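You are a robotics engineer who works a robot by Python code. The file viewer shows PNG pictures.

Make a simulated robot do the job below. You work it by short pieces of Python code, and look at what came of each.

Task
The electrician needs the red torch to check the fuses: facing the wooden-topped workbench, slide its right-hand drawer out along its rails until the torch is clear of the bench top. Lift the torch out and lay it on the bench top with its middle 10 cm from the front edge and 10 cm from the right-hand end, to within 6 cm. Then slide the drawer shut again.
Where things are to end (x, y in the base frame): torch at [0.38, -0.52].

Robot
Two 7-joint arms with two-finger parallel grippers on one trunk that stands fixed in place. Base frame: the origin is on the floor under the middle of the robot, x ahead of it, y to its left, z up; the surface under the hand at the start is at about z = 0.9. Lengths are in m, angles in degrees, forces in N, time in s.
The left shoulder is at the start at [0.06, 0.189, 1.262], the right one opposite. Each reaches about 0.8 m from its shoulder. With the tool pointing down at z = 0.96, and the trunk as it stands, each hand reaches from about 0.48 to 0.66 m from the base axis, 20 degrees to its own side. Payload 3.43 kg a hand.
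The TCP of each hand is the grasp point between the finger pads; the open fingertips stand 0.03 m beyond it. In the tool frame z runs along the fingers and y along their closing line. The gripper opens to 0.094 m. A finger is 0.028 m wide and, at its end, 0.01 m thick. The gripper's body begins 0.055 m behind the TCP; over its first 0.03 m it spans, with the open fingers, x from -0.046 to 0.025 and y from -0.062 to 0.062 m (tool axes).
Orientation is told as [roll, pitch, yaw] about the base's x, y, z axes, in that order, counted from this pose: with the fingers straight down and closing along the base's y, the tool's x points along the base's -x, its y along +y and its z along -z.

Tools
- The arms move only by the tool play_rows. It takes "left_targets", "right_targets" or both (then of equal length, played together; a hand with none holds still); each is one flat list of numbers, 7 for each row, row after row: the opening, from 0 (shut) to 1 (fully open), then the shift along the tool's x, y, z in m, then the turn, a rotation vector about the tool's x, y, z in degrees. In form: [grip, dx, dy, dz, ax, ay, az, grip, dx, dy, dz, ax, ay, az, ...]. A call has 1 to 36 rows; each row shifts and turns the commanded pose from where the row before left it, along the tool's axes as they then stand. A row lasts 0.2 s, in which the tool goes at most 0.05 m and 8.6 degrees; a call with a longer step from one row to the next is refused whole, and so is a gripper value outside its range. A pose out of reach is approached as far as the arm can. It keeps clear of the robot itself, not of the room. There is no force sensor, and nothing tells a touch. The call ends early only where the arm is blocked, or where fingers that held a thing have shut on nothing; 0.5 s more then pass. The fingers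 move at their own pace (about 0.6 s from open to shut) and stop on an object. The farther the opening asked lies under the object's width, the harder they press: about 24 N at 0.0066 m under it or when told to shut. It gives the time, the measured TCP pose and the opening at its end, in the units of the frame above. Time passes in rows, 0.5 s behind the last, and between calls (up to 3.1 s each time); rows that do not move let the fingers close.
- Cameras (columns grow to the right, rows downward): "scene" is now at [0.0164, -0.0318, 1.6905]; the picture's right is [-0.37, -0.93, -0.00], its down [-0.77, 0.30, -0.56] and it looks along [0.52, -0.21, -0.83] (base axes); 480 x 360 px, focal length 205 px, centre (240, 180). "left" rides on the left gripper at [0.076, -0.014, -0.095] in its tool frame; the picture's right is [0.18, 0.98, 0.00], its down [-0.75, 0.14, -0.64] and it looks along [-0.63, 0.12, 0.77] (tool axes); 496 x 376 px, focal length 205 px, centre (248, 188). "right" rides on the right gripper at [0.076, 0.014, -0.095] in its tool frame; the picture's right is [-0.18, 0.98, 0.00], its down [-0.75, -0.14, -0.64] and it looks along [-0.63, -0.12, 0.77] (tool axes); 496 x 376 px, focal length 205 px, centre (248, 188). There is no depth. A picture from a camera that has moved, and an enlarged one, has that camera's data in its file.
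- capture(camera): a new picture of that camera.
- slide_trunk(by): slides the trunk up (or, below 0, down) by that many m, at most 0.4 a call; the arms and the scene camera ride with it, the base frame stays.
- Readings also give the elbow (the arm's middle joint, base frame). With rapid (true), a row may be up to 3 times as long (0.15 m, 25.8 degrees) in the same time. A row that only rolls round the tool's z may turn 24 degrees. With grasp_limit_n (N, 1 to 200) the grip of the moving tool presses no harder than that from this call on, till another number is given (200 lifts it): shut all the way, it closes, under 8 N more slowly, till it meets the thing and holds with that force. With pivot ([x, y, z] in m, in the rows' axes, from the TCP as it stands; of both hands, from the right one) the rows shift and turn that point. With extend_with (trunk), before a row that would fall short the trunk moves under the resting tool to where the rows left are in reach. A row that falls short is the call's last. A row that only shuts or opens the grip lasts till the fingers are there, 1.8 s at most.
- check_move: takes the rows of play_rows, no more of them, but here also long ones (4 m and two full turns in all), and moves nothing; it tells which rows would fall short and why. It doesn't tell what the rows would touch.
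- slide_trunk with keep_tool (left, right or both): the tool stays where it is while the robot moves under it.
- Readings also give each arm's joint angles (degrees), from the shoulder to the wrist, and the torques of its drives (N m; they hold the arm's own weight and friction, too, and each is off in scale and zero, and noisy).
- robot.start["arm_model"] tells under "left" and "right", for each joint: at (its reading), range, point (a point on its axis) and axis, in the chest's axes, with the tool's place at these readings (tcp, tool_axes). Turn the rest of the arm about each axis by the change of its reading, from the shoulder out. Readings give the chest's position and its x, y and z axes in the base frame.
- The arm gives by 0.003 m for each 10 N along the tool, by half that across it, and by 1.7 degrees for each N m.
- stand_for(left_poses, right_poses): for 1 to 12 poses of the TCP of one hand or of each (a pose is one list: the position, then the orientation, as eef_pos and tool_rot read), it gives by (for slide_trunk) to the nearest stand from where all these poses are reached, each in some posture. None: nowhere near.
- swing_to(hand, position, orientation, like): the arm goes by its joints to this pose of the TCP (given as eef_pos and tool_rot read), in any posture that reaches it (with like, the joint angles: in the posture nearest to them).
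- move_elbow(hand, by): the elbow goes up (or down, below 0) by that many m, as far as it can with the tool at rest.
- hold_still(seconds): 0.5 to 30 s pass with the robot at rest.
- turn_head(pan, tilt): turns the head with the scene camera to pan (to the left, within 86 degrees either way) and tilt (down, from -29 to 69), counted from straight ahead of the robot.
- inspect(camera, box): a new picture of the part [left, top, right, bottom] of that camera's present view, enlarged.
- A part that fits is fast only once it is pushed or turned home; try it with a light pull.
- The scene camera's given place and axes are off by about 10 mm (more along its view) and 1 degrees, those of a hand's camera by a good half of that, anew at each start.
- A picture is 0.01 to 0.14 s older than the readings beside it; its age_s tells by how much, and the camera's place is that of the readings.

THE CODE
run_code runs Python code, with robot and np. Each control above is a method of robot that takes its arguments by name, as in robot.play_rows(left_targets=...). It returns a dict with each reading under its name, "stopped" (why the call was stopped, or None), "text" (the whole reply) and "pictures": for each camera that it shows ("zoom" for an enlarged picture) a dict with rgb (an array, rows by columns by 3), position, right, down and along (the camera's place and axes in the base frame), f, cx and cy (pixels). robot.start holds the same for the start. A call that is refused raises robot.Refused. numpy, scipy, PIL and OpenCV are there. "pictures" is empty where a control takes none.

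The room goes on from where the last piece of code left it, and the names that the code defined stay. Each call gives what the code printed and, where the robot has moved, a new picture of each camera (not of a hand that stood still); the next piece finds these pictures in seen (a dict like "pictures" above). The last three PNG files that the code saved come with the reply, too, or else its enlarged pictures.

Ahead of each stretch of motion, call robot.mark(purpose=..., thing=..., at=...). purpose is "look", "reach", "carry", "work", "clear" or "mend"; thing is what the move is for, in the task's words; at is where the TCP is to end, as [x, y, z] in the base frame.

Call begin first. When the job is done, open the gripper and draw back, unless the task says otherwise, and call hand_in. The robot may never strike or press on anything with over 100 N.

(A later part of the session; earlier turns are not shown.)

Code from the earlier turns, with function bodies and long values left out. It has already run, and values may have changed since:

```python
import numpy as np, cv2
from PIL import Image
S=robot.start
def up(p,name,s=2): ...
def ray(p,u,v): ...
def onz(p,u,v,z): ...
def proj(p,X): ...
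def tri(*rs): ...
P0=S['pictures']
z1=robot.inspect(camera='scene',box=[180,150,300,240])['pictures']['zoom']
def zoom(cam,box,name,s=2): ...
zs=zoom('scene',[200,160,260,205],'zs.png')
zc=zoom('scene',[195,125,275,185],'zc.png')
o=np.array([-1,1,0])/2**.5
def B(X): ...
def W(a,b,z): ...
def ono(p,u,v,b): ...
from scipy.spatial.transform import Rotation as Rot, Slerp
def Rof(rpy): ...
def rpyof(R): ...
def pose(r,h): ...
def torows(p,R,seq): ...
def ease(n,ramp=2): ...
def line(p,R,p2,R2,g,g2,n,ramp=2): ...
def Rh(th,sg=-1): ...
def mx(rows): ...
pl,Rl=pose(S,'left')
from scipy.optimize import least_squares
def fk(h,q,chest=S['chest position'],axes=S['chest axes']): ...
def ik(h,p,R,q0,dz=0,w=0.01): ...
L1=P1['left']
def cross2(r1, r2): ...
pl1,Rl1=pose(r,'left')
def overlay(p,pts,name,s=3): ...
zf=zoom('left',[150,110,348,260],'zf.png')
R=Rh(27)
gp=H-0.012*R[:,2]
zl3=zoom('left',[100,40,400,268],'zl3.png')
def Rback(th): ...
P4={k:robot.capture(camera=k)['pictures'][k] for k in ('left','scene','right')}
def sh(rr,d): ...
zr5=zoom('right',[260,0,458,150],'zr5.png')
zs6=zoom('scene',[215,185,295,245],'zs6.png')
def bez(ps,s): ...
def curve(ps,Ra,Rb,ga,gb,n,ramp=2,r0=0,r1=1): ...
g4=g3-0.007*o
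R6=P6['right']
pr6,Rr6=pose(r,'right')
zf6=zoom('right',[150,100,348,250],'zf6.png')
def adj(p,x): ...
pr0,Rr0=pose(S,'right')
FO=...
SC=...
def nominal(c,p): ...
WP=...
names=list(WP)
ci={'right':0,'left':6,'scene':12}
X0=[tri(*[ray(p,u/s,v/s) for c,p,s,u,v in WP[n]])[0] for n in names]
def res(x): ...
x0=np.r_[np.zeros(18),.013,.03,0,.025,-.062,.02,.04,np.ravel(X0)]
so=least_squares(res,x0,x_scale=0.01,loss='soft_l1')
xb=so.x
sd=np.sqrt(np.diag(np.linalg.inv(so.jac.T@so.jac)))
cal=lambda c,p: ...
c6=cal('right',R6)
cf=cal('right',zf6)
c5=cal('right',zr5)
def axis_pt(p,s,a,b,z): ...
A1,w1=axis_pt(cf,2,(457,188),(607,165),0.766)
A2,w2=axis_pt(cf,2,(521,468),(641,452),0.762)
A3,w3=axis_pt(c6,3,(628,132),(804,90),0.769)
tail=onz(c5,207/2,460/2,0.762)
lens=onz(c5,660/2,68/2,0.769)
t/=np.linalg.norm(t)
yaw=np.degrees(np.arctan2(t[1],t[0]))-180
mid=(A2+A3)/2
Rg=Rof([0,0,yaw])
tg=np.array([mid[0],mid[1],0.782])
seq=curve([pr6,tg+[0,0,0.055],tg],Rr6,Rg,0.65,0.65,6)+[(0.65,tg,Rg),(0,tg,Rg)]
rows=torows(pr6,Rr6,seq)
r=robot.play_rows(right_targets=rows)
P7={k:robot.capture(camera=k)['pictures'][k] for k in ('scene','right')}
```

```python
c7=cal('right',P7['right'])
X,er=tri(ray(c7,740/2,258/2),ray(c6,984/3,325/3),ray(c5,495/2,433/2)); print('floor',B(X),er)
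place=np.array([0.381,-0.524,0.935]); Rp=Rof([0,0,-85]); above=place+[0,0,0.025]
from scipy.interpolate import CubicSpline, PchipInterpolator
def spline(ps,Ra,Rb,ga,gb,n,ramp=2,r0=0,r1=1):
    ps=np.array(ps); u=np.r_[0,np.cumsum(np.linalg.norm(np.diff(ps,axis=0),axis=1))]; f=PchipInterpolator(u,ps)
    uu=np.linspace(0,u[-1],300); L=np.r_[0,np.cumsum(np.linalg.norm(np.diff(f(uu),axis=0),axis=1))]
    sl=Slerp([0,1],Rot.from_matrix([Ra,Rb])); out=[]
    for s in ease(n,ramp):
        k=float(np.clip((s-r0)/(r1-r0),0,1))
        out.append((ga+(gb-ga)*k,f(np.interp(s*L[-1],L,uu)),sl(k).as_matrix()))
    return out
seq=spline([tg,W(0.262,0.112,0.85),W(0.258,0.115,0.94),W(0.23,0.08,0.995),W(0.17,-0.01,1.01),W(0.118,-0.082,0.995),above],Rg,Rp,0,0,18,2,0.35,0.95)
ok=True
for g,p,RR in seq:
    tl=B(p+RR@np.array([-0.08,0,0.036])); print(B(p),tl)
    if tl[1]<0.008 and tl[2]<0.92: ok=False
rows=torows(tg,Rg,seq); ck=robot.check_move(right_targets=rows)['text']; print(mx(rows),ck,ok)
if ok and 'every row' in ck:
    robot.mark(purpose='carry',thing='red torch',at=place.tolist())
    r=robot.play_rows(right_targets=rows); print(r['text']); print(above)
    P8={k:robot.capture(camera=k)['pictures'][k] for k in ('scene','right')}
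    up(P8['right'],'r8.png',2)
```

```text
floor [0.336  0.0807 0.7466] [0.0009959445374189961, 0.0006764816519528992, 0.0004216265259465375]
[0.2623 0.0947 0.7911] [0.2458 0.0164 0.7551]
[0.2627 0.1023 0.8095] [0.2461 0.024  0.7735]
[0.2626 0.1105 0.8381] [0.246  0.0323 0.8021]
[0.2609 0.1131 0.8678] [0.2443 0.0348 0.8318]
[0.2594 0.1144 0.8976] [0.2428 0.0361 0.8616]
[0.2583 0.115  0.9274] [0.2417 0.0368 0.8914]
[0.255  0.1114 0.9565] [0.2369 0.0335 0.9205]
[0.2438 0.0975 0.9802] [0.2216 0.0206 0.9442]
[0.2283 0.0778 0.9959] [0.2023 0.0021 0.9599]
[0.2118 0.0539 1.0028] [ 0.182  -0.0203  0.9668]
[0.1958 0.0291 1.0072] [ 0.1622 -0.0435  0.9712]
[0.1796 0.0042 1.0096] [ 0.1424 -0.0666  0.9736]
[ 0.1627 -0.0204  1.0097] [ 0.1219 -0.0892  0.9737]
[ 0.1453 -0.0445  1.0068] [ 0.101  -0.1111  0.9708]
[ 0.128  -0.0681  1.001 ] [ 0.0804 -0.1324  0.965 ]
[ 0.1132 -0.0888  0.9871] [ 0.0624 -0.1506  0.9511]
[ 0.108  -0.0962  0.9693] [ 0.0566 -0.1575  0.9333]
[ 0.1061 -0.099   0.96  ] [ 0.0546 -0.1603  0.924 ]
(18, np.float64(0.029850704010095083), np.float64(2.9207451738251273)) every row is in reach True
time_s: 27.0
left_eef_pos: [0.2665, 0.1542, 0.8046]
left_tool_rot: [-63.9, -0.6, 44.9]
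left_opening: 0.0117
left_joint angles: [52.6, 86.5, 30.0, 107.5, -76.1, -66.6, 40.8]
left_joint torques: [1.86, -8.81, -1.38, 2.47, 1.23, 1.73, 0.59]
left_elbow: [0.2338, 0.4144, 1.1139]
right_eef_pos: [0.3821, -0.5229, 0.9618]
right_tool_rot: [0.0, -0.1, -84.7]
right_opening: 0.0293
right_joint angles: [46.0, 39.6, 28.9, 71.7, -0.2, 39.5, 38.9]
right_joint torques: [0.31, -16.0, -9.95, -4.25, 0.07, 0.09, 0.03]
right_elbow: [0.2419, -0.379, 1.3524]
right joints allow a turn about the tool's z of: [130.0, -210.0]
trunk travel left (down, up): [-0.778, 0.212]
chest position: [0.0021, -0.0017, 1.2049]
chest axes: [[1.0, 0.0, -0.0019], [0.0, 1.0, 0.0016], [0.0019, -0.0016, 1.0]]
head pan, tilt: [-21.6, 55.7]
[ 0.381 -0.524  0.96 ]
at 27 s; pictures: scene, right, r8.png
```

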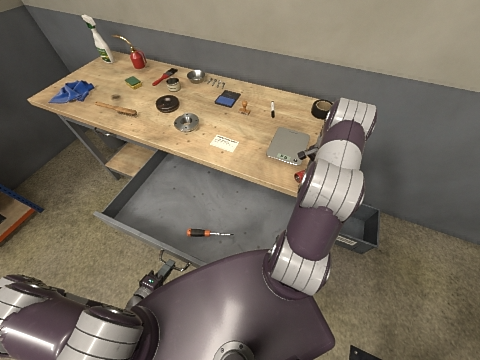

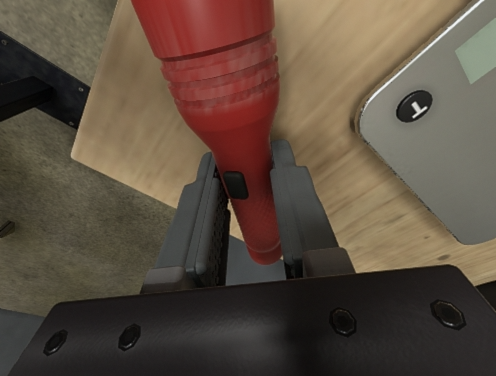

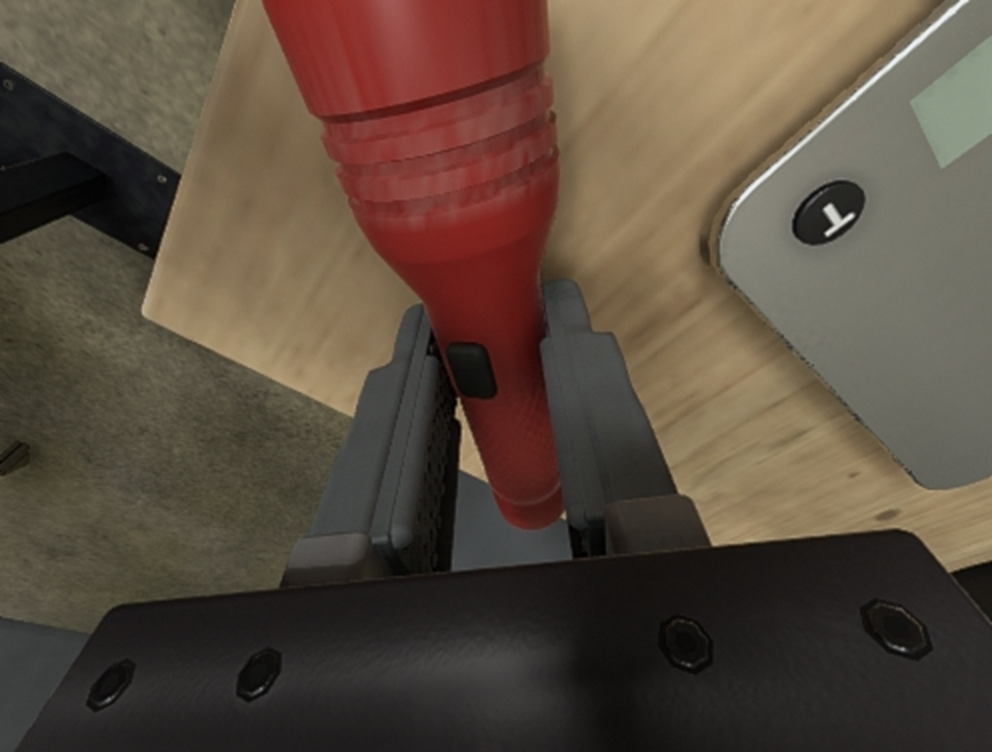

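```python
c8=cal('right',P8['right']); print('corner',onz(c8,141/2,316/2,0.9), tri(ray(c8,141/2,316/2),ray(cal('right',P4['right']),441/3,10/3)))
place=np.array([0.381,-0.524,0.9345])
seq=line(above,Rp,place,Rp,0,0,4,1)+[(0,place,Rp)]
r=robot.play_rows(right_targets=torows(above,Rp,seq)); print(r['right_eef_pos'],r['right_joint torques'])
robot.mark(purpose='clear',thing='red torch',at=[0.36,-0.50,1.06])
r=robot.play_rows(right_targets=torows(place,Rp,[(0.35,place,Rp),(0.55,place,Rp)])); print(r['text'])
P9={k:robot.capture(camera=k)['pictures'][k] for k in ('right',)}
up(P9['right'],'r9.png',2)
```

```text
corner [ 0.2449 -0.5235  0.9   ] (array([ 0.2431, -0.5242,  0.8982]), [0.00019764954528595467, 0.00019764954528599167])
[0.3826, -0.522, 0.936] [0.37, -15.99, -9.21, -3.7, 0.06, -0.06, 0.03]
time_s: 28.9
left_eef_pos: [0.2665, 0.1542, 0.8046]
left_tool_rot: [-63.9, -0.6, 44.9]
left_opening: 0.0117
left_joint angles: [52.6, 86.5, 30.0, 107.5, -76.1, -66.7, 40.8]
left_joint torques: [2.06, -8.62, -1.31, 2.3, 1.21, 1.73, 0.59]
left_elbow: [0.2338, 0.4144, 1.1139]
right_eef_pos: [0.3828, -0.5217, 0.9357]
right_tool_rot: [-0.3, 0.2, -84.7]
right_opening: 0.052
right_joint angles: [45.9, 43.1, 29.5, 69.9, -0.1, 37.5, 38.8]
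right_joint torques: [0.3, -15.66, -8.98, -3.59, 0.05, -0.01, 0.03]
right_elbow: [0.246, -0.3853, 1.3364]
right joints allow a turn about the tool's z of: [130.0, -210.0]
trunk travel left (down, up): [-0.778, 0.212]
chest position: [0.0021, -0.0017, 1.2049]
chest axes: [[1.0, 0.0, -0.0018], [0.0, 1.0, 0.0015], [0.0018, -0.0015, 1.0]]
head pan, tilt: [-21.6, 55.7]
at 29 s; pictures: scene, right, r9.png
```

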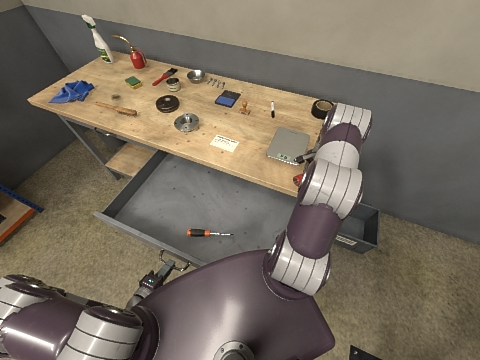

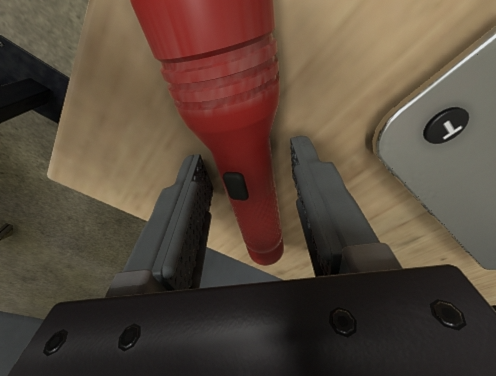

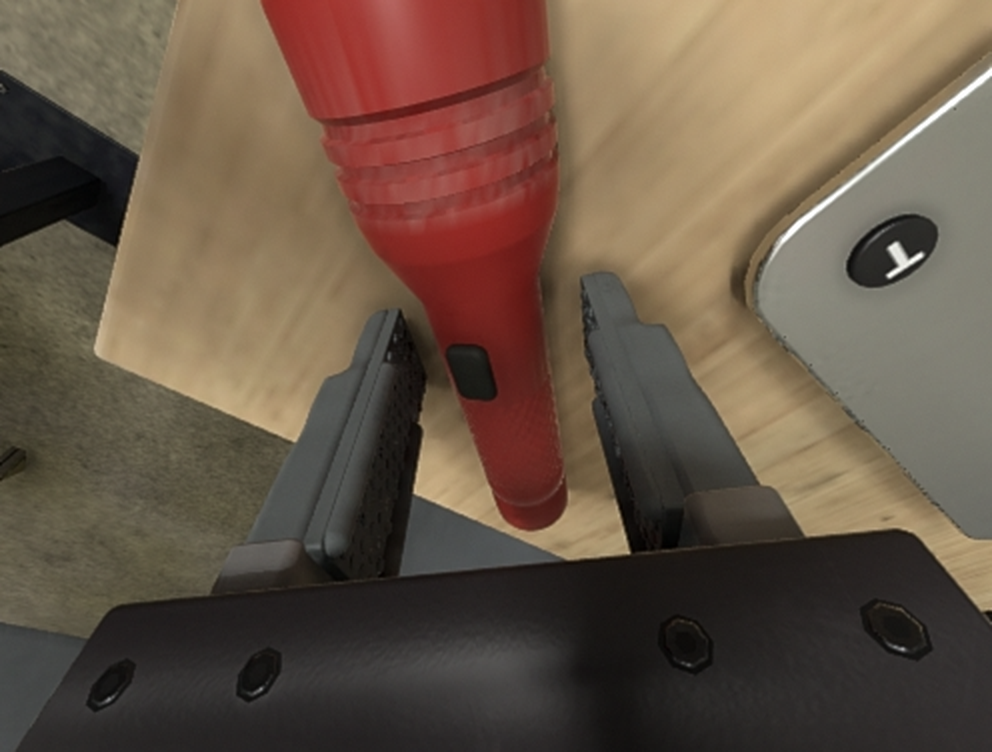

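```python
upp=place+[0,0,0.15]
seq=[(0.55+0.45*np.clip((s-0.25)/0.6,0,1),place+(upp-place)*s,Rp) for s in ease(6,1)]
robot.mark(purpose='clear',thing='red torch',at=upp.tolist())
r=robot.play_rows(right_targets=torows(place,Rp,seq)); print(r['right_eef_pos'],r['stopped'])
Pa=robot.capture(camera='right')['pictures']['right']
g5=gp-0.004*o
w=np.array([.2,.4,.6,.8]+[1]*15+[.85,.7,.55,.4,.3,.2,.12]); ss=np.cumsum(w)/w.sum()
rows=torows(g4,R,[(0,g4+(g5-g4)*s,R) for s in ss]); ck=robot.check_move(left_targets=rows)['text']; print(mx(rows),ck)
if 'every row' in ck and r['stopped'] is None:
    robot.mark(purpose='work',thing='right-hand drawer',at=g5.tolist())
    r=robot.play_rows(left_targets=rows); print(r['text']); print(g5,B(r['left_eef_pos']),B([0.5967,-0.1751,0.8029]))
    zl9=zoom('left',[100,40,400,268],'zl9.png',1)
    Image.fromarray(np.hstack([zl3['rgb'],zl9['rgb']])).resize((1488,564)).save('zl9.png')
```

```text
[0.3815, -0.5208, 1.086] None
(26, np.float64(0.02345924453280323), np.float64(0.0)) every row is in reach
time_s: 36.3
left_eef_pos: [0.5954, -0.176, 0.8039]
left_tool_rot: [-63.1, -0.5, 44.7]
left_opening: 0.0117
left_joint angles: [-29.9, 101.2, -3.0, 53.0, -23.5, -35.9, 101.9]
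left_joint torques: [3.16, -25.97, -8.77, -8.53, 0.64, -0.56, 0.62]
left_elbow: [0.328, 0.034, 1.1192]
right_eef_pos: [0.382, -0.5211, 1.0857]
right_tool_rot: [-0.1, -0.2, -84.6]
right_opening: 0.0941
right_joint angles: [45.8, 28.0, 22.6, 74.5, -0.2, 54.8, 39.0]
right_joint torques: [0.24, -14.18, -9.44, -4.56, 0.03, -0.03, 0.04]
right_elbow: [0.2108, -0.3459, 1.4223]
left joints allow a turn about the tool's z of: [280.0, -70.0]
trunk travel left (down, up): [-0.778, 0.212]
chest position: [0.0002, -0.0013, 1.2042]
chest axes: [[1.0, 0.0002, -0.0006], [-0.0002, 1.0, 0.0016], [0.0006, -0.0016, 1.0]]
head pan, tilt: [-21.6, 55.7]
[ 0.5983 -0.1785  0.8024] [ 0.5037 -0.0045  0.8039] [ 0.5053 -0.0048  0.8029]
at 36 s; pictures: scene, right, left, zl9.png
```

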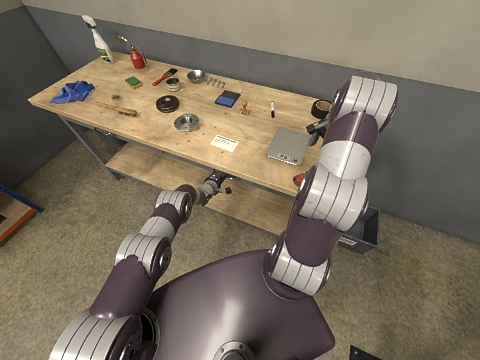

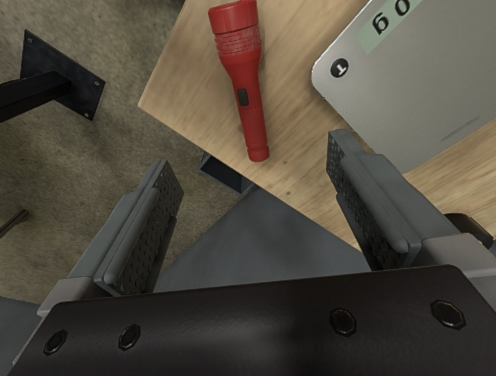

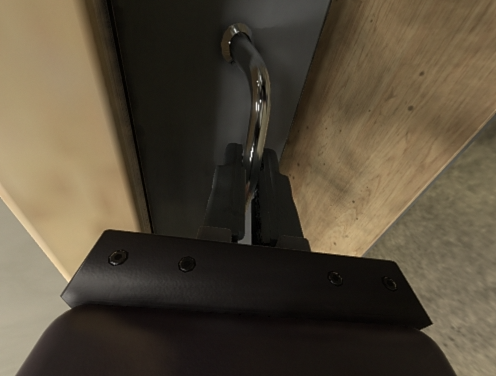

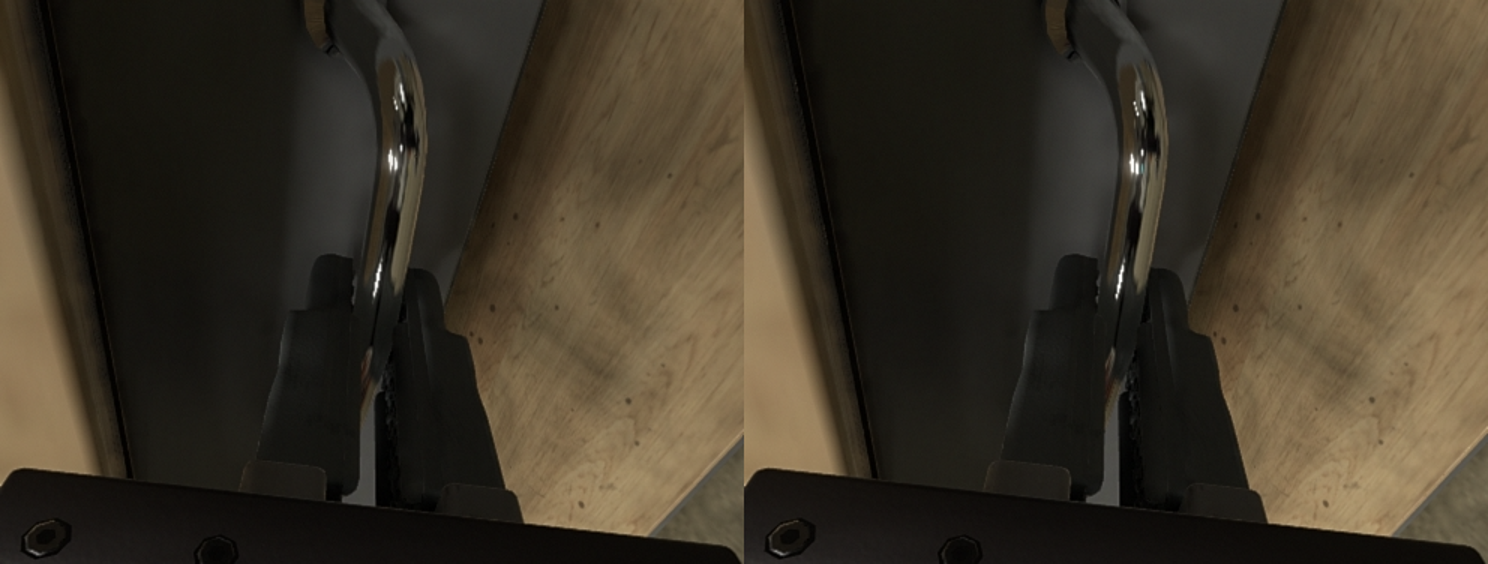

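```python
back=gp-0.10*R[:,2]+0.05*o
seq=[(0.38,gp,R)]
for s in ease(7):
    seq.append((0.38+0.62*np.clip((s-0.45)/0.55,0,1),bez([gp,gp-0.08*R[:,2],back],s),R))
rows=torows(g5,R,seq); print(mx(rows))
robot.mark(purpose='clear',thing='right-hand drawer handle',at=back.tolist())
r=robot.play_rows(left_targets=rows); print(r['text'])
Pb={k:robot.capture(camera=k)['pictures'][k] for k in ('scene','right','left')}
up(Pb['scene'],'sb.png',3); up(Pb['right'],'rb.png',2)
for p in (Pa,Pb['right']):
    im=p['rgb'].astype(int); m=(im[...,0]>70)&(im[...,0]>2.2*im[...,1]); vv,uu=np.nonzero(m)
    c=cal('right',p); X=np.array([onz(c,u+.5,v+.5,0.918) for u,v in zip(uu,vv)]); print('torch middle',(X.min(0)+X.max(0))/2)
zsb=zoom('scene',[80,110,280,260],'zsb.png')
```

```text
(8, np.float64(0.03026885431592114), np.float64(0.0))
time_s: 38.4
left_eef_pos: [0.4966, -0.0765, 0.8495]
left_tool_rot: [-63.3, 0.1, 45.2]
left_opening: 0.0939
left_joint angles: [-23.9, 74.4, 15.4, 93.0, -20.4, -66.2, 89.0]
left_joint torques: [-0.17, -20.39, -6.08, -2.45, -0.03, -0.67, 0.14]
left_elbow: [0.345, 0.0619, 1.2131]
right_eef_pos: [0.3824, -0.5211, 1.0856]
right_tool_rot: [-0.1, -0.2, -84.6]
right_opening: 0.0941
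right_joint angles: [45.9, 27.9, 22.6, 74.7, -0.1, 54.7, 38.9]
right_joint torques: [0.3, -14.14, -9.27, -4.49, 0.05, -0.04, 0.02]
right_elbow: [0.2135, -0.3474, 1.4195]
left joints allow a turn about the tool's z of: [260.0, -80.0]
trunk travel left (down, up): [-0.778, 0.212]
chest position: [0.0026, -0.0019, 1.2058]
chest axes: [[1.0, 0.0, -0.0017], [0.0, 1.0, 0.0015], [0.0017, -0.0015, 1.0]]
head pan, tilt: [-21.6, 55.7]
torch middle [ 0.3794 -0.5246  0.918 ]
torch middle [ 0.3781 -0.5245  0.918 ]
at 38 s; pictures: scene, left, sb.png, rb.png, zsb.png
```

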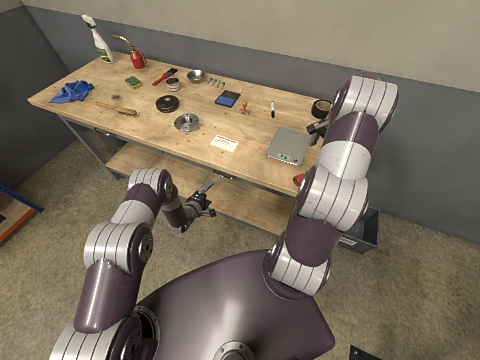

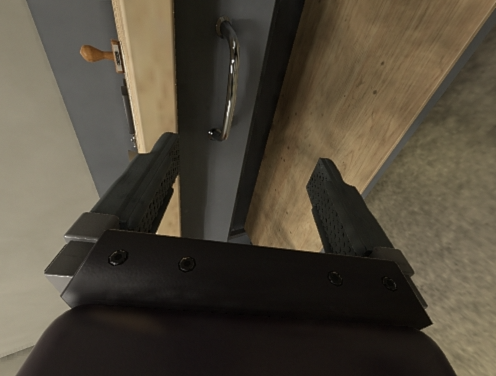

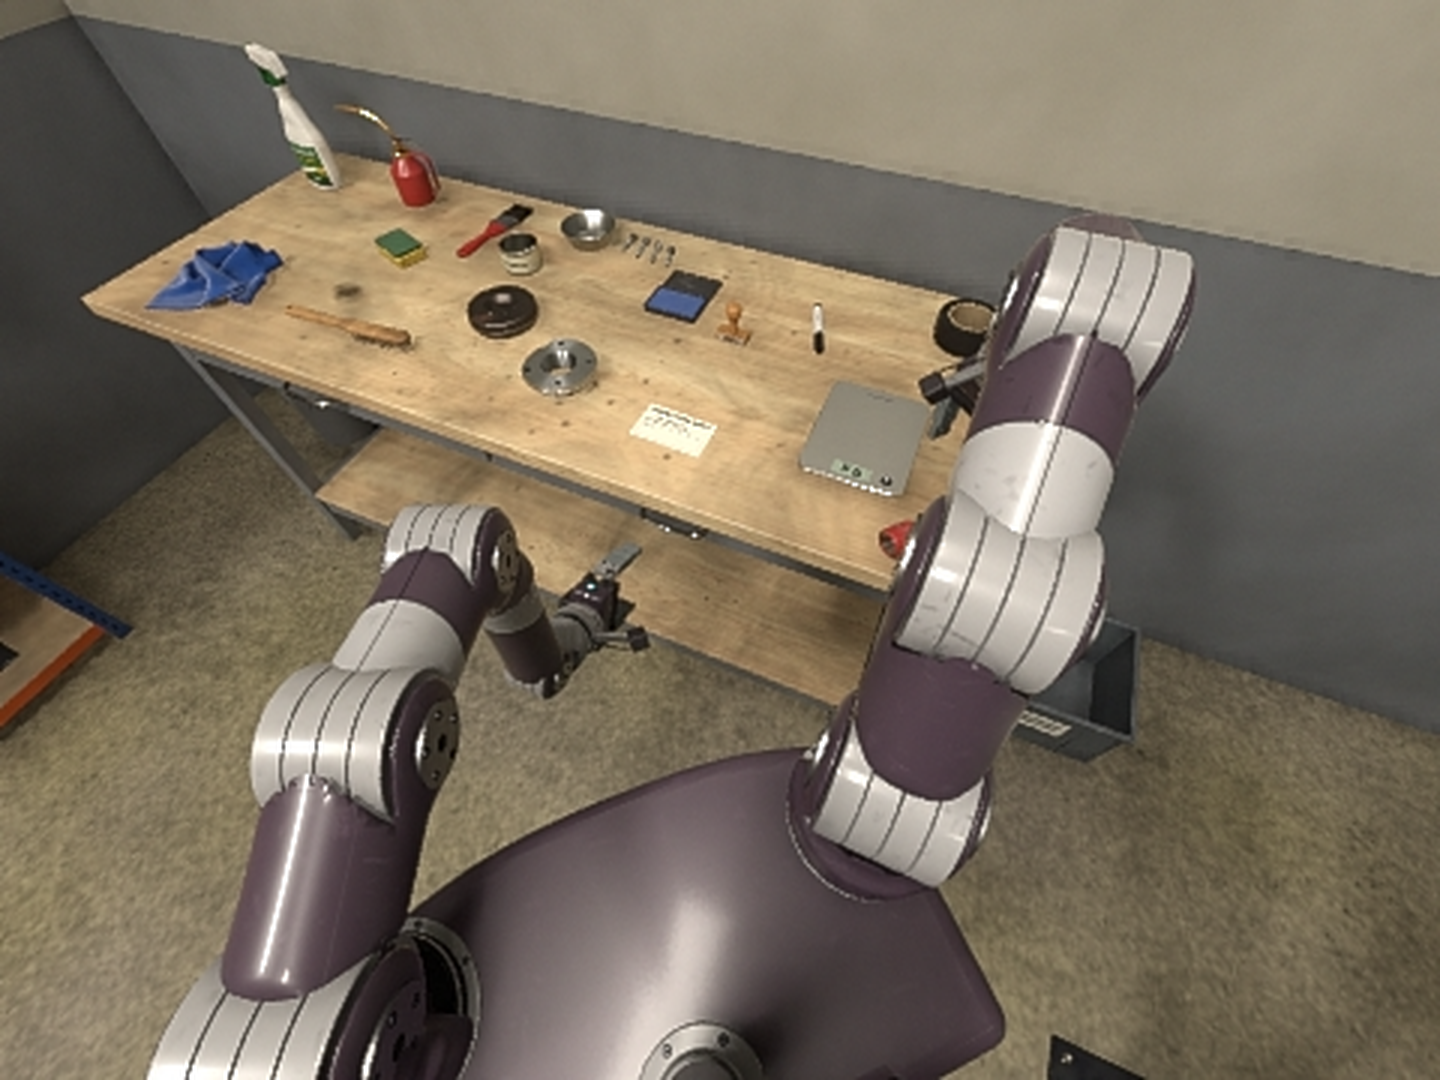

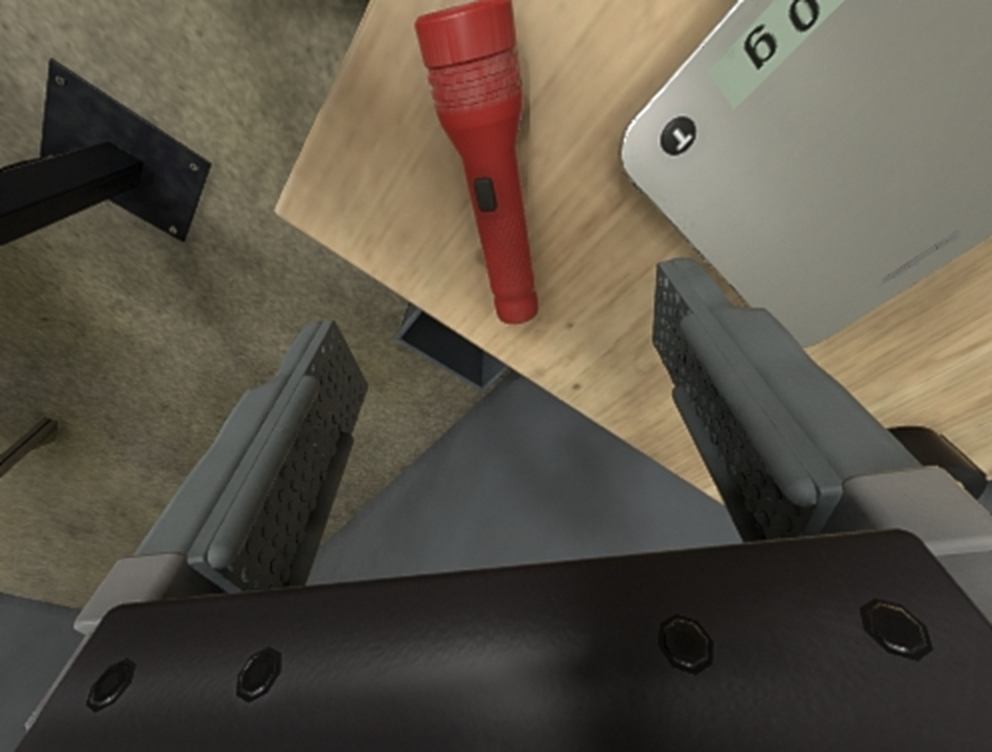

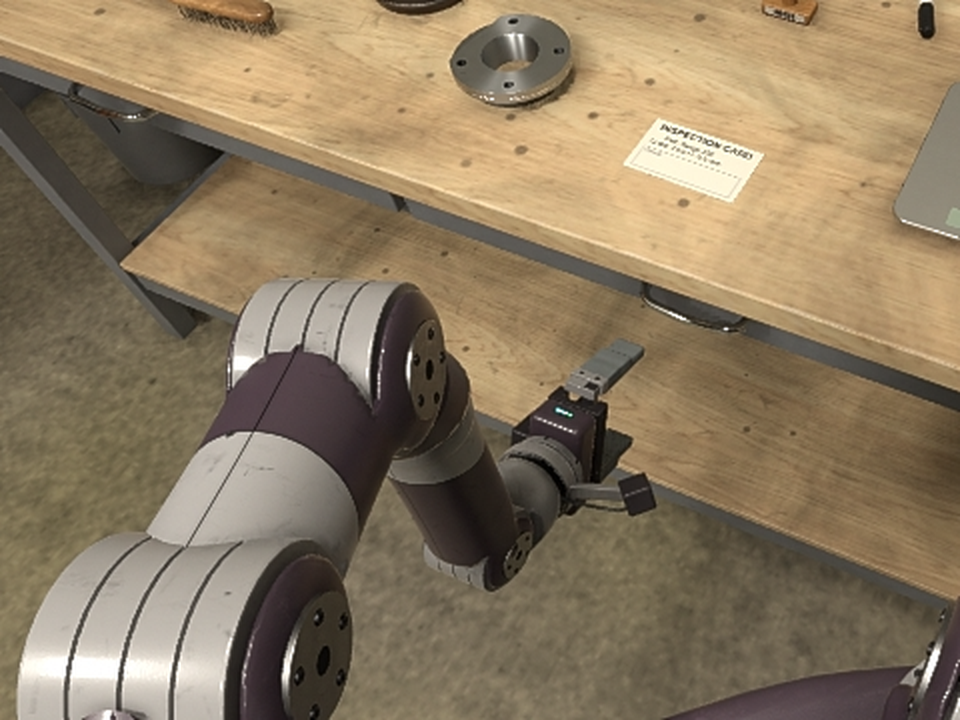

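Request:
hand_in()

```text
Handed in.
```

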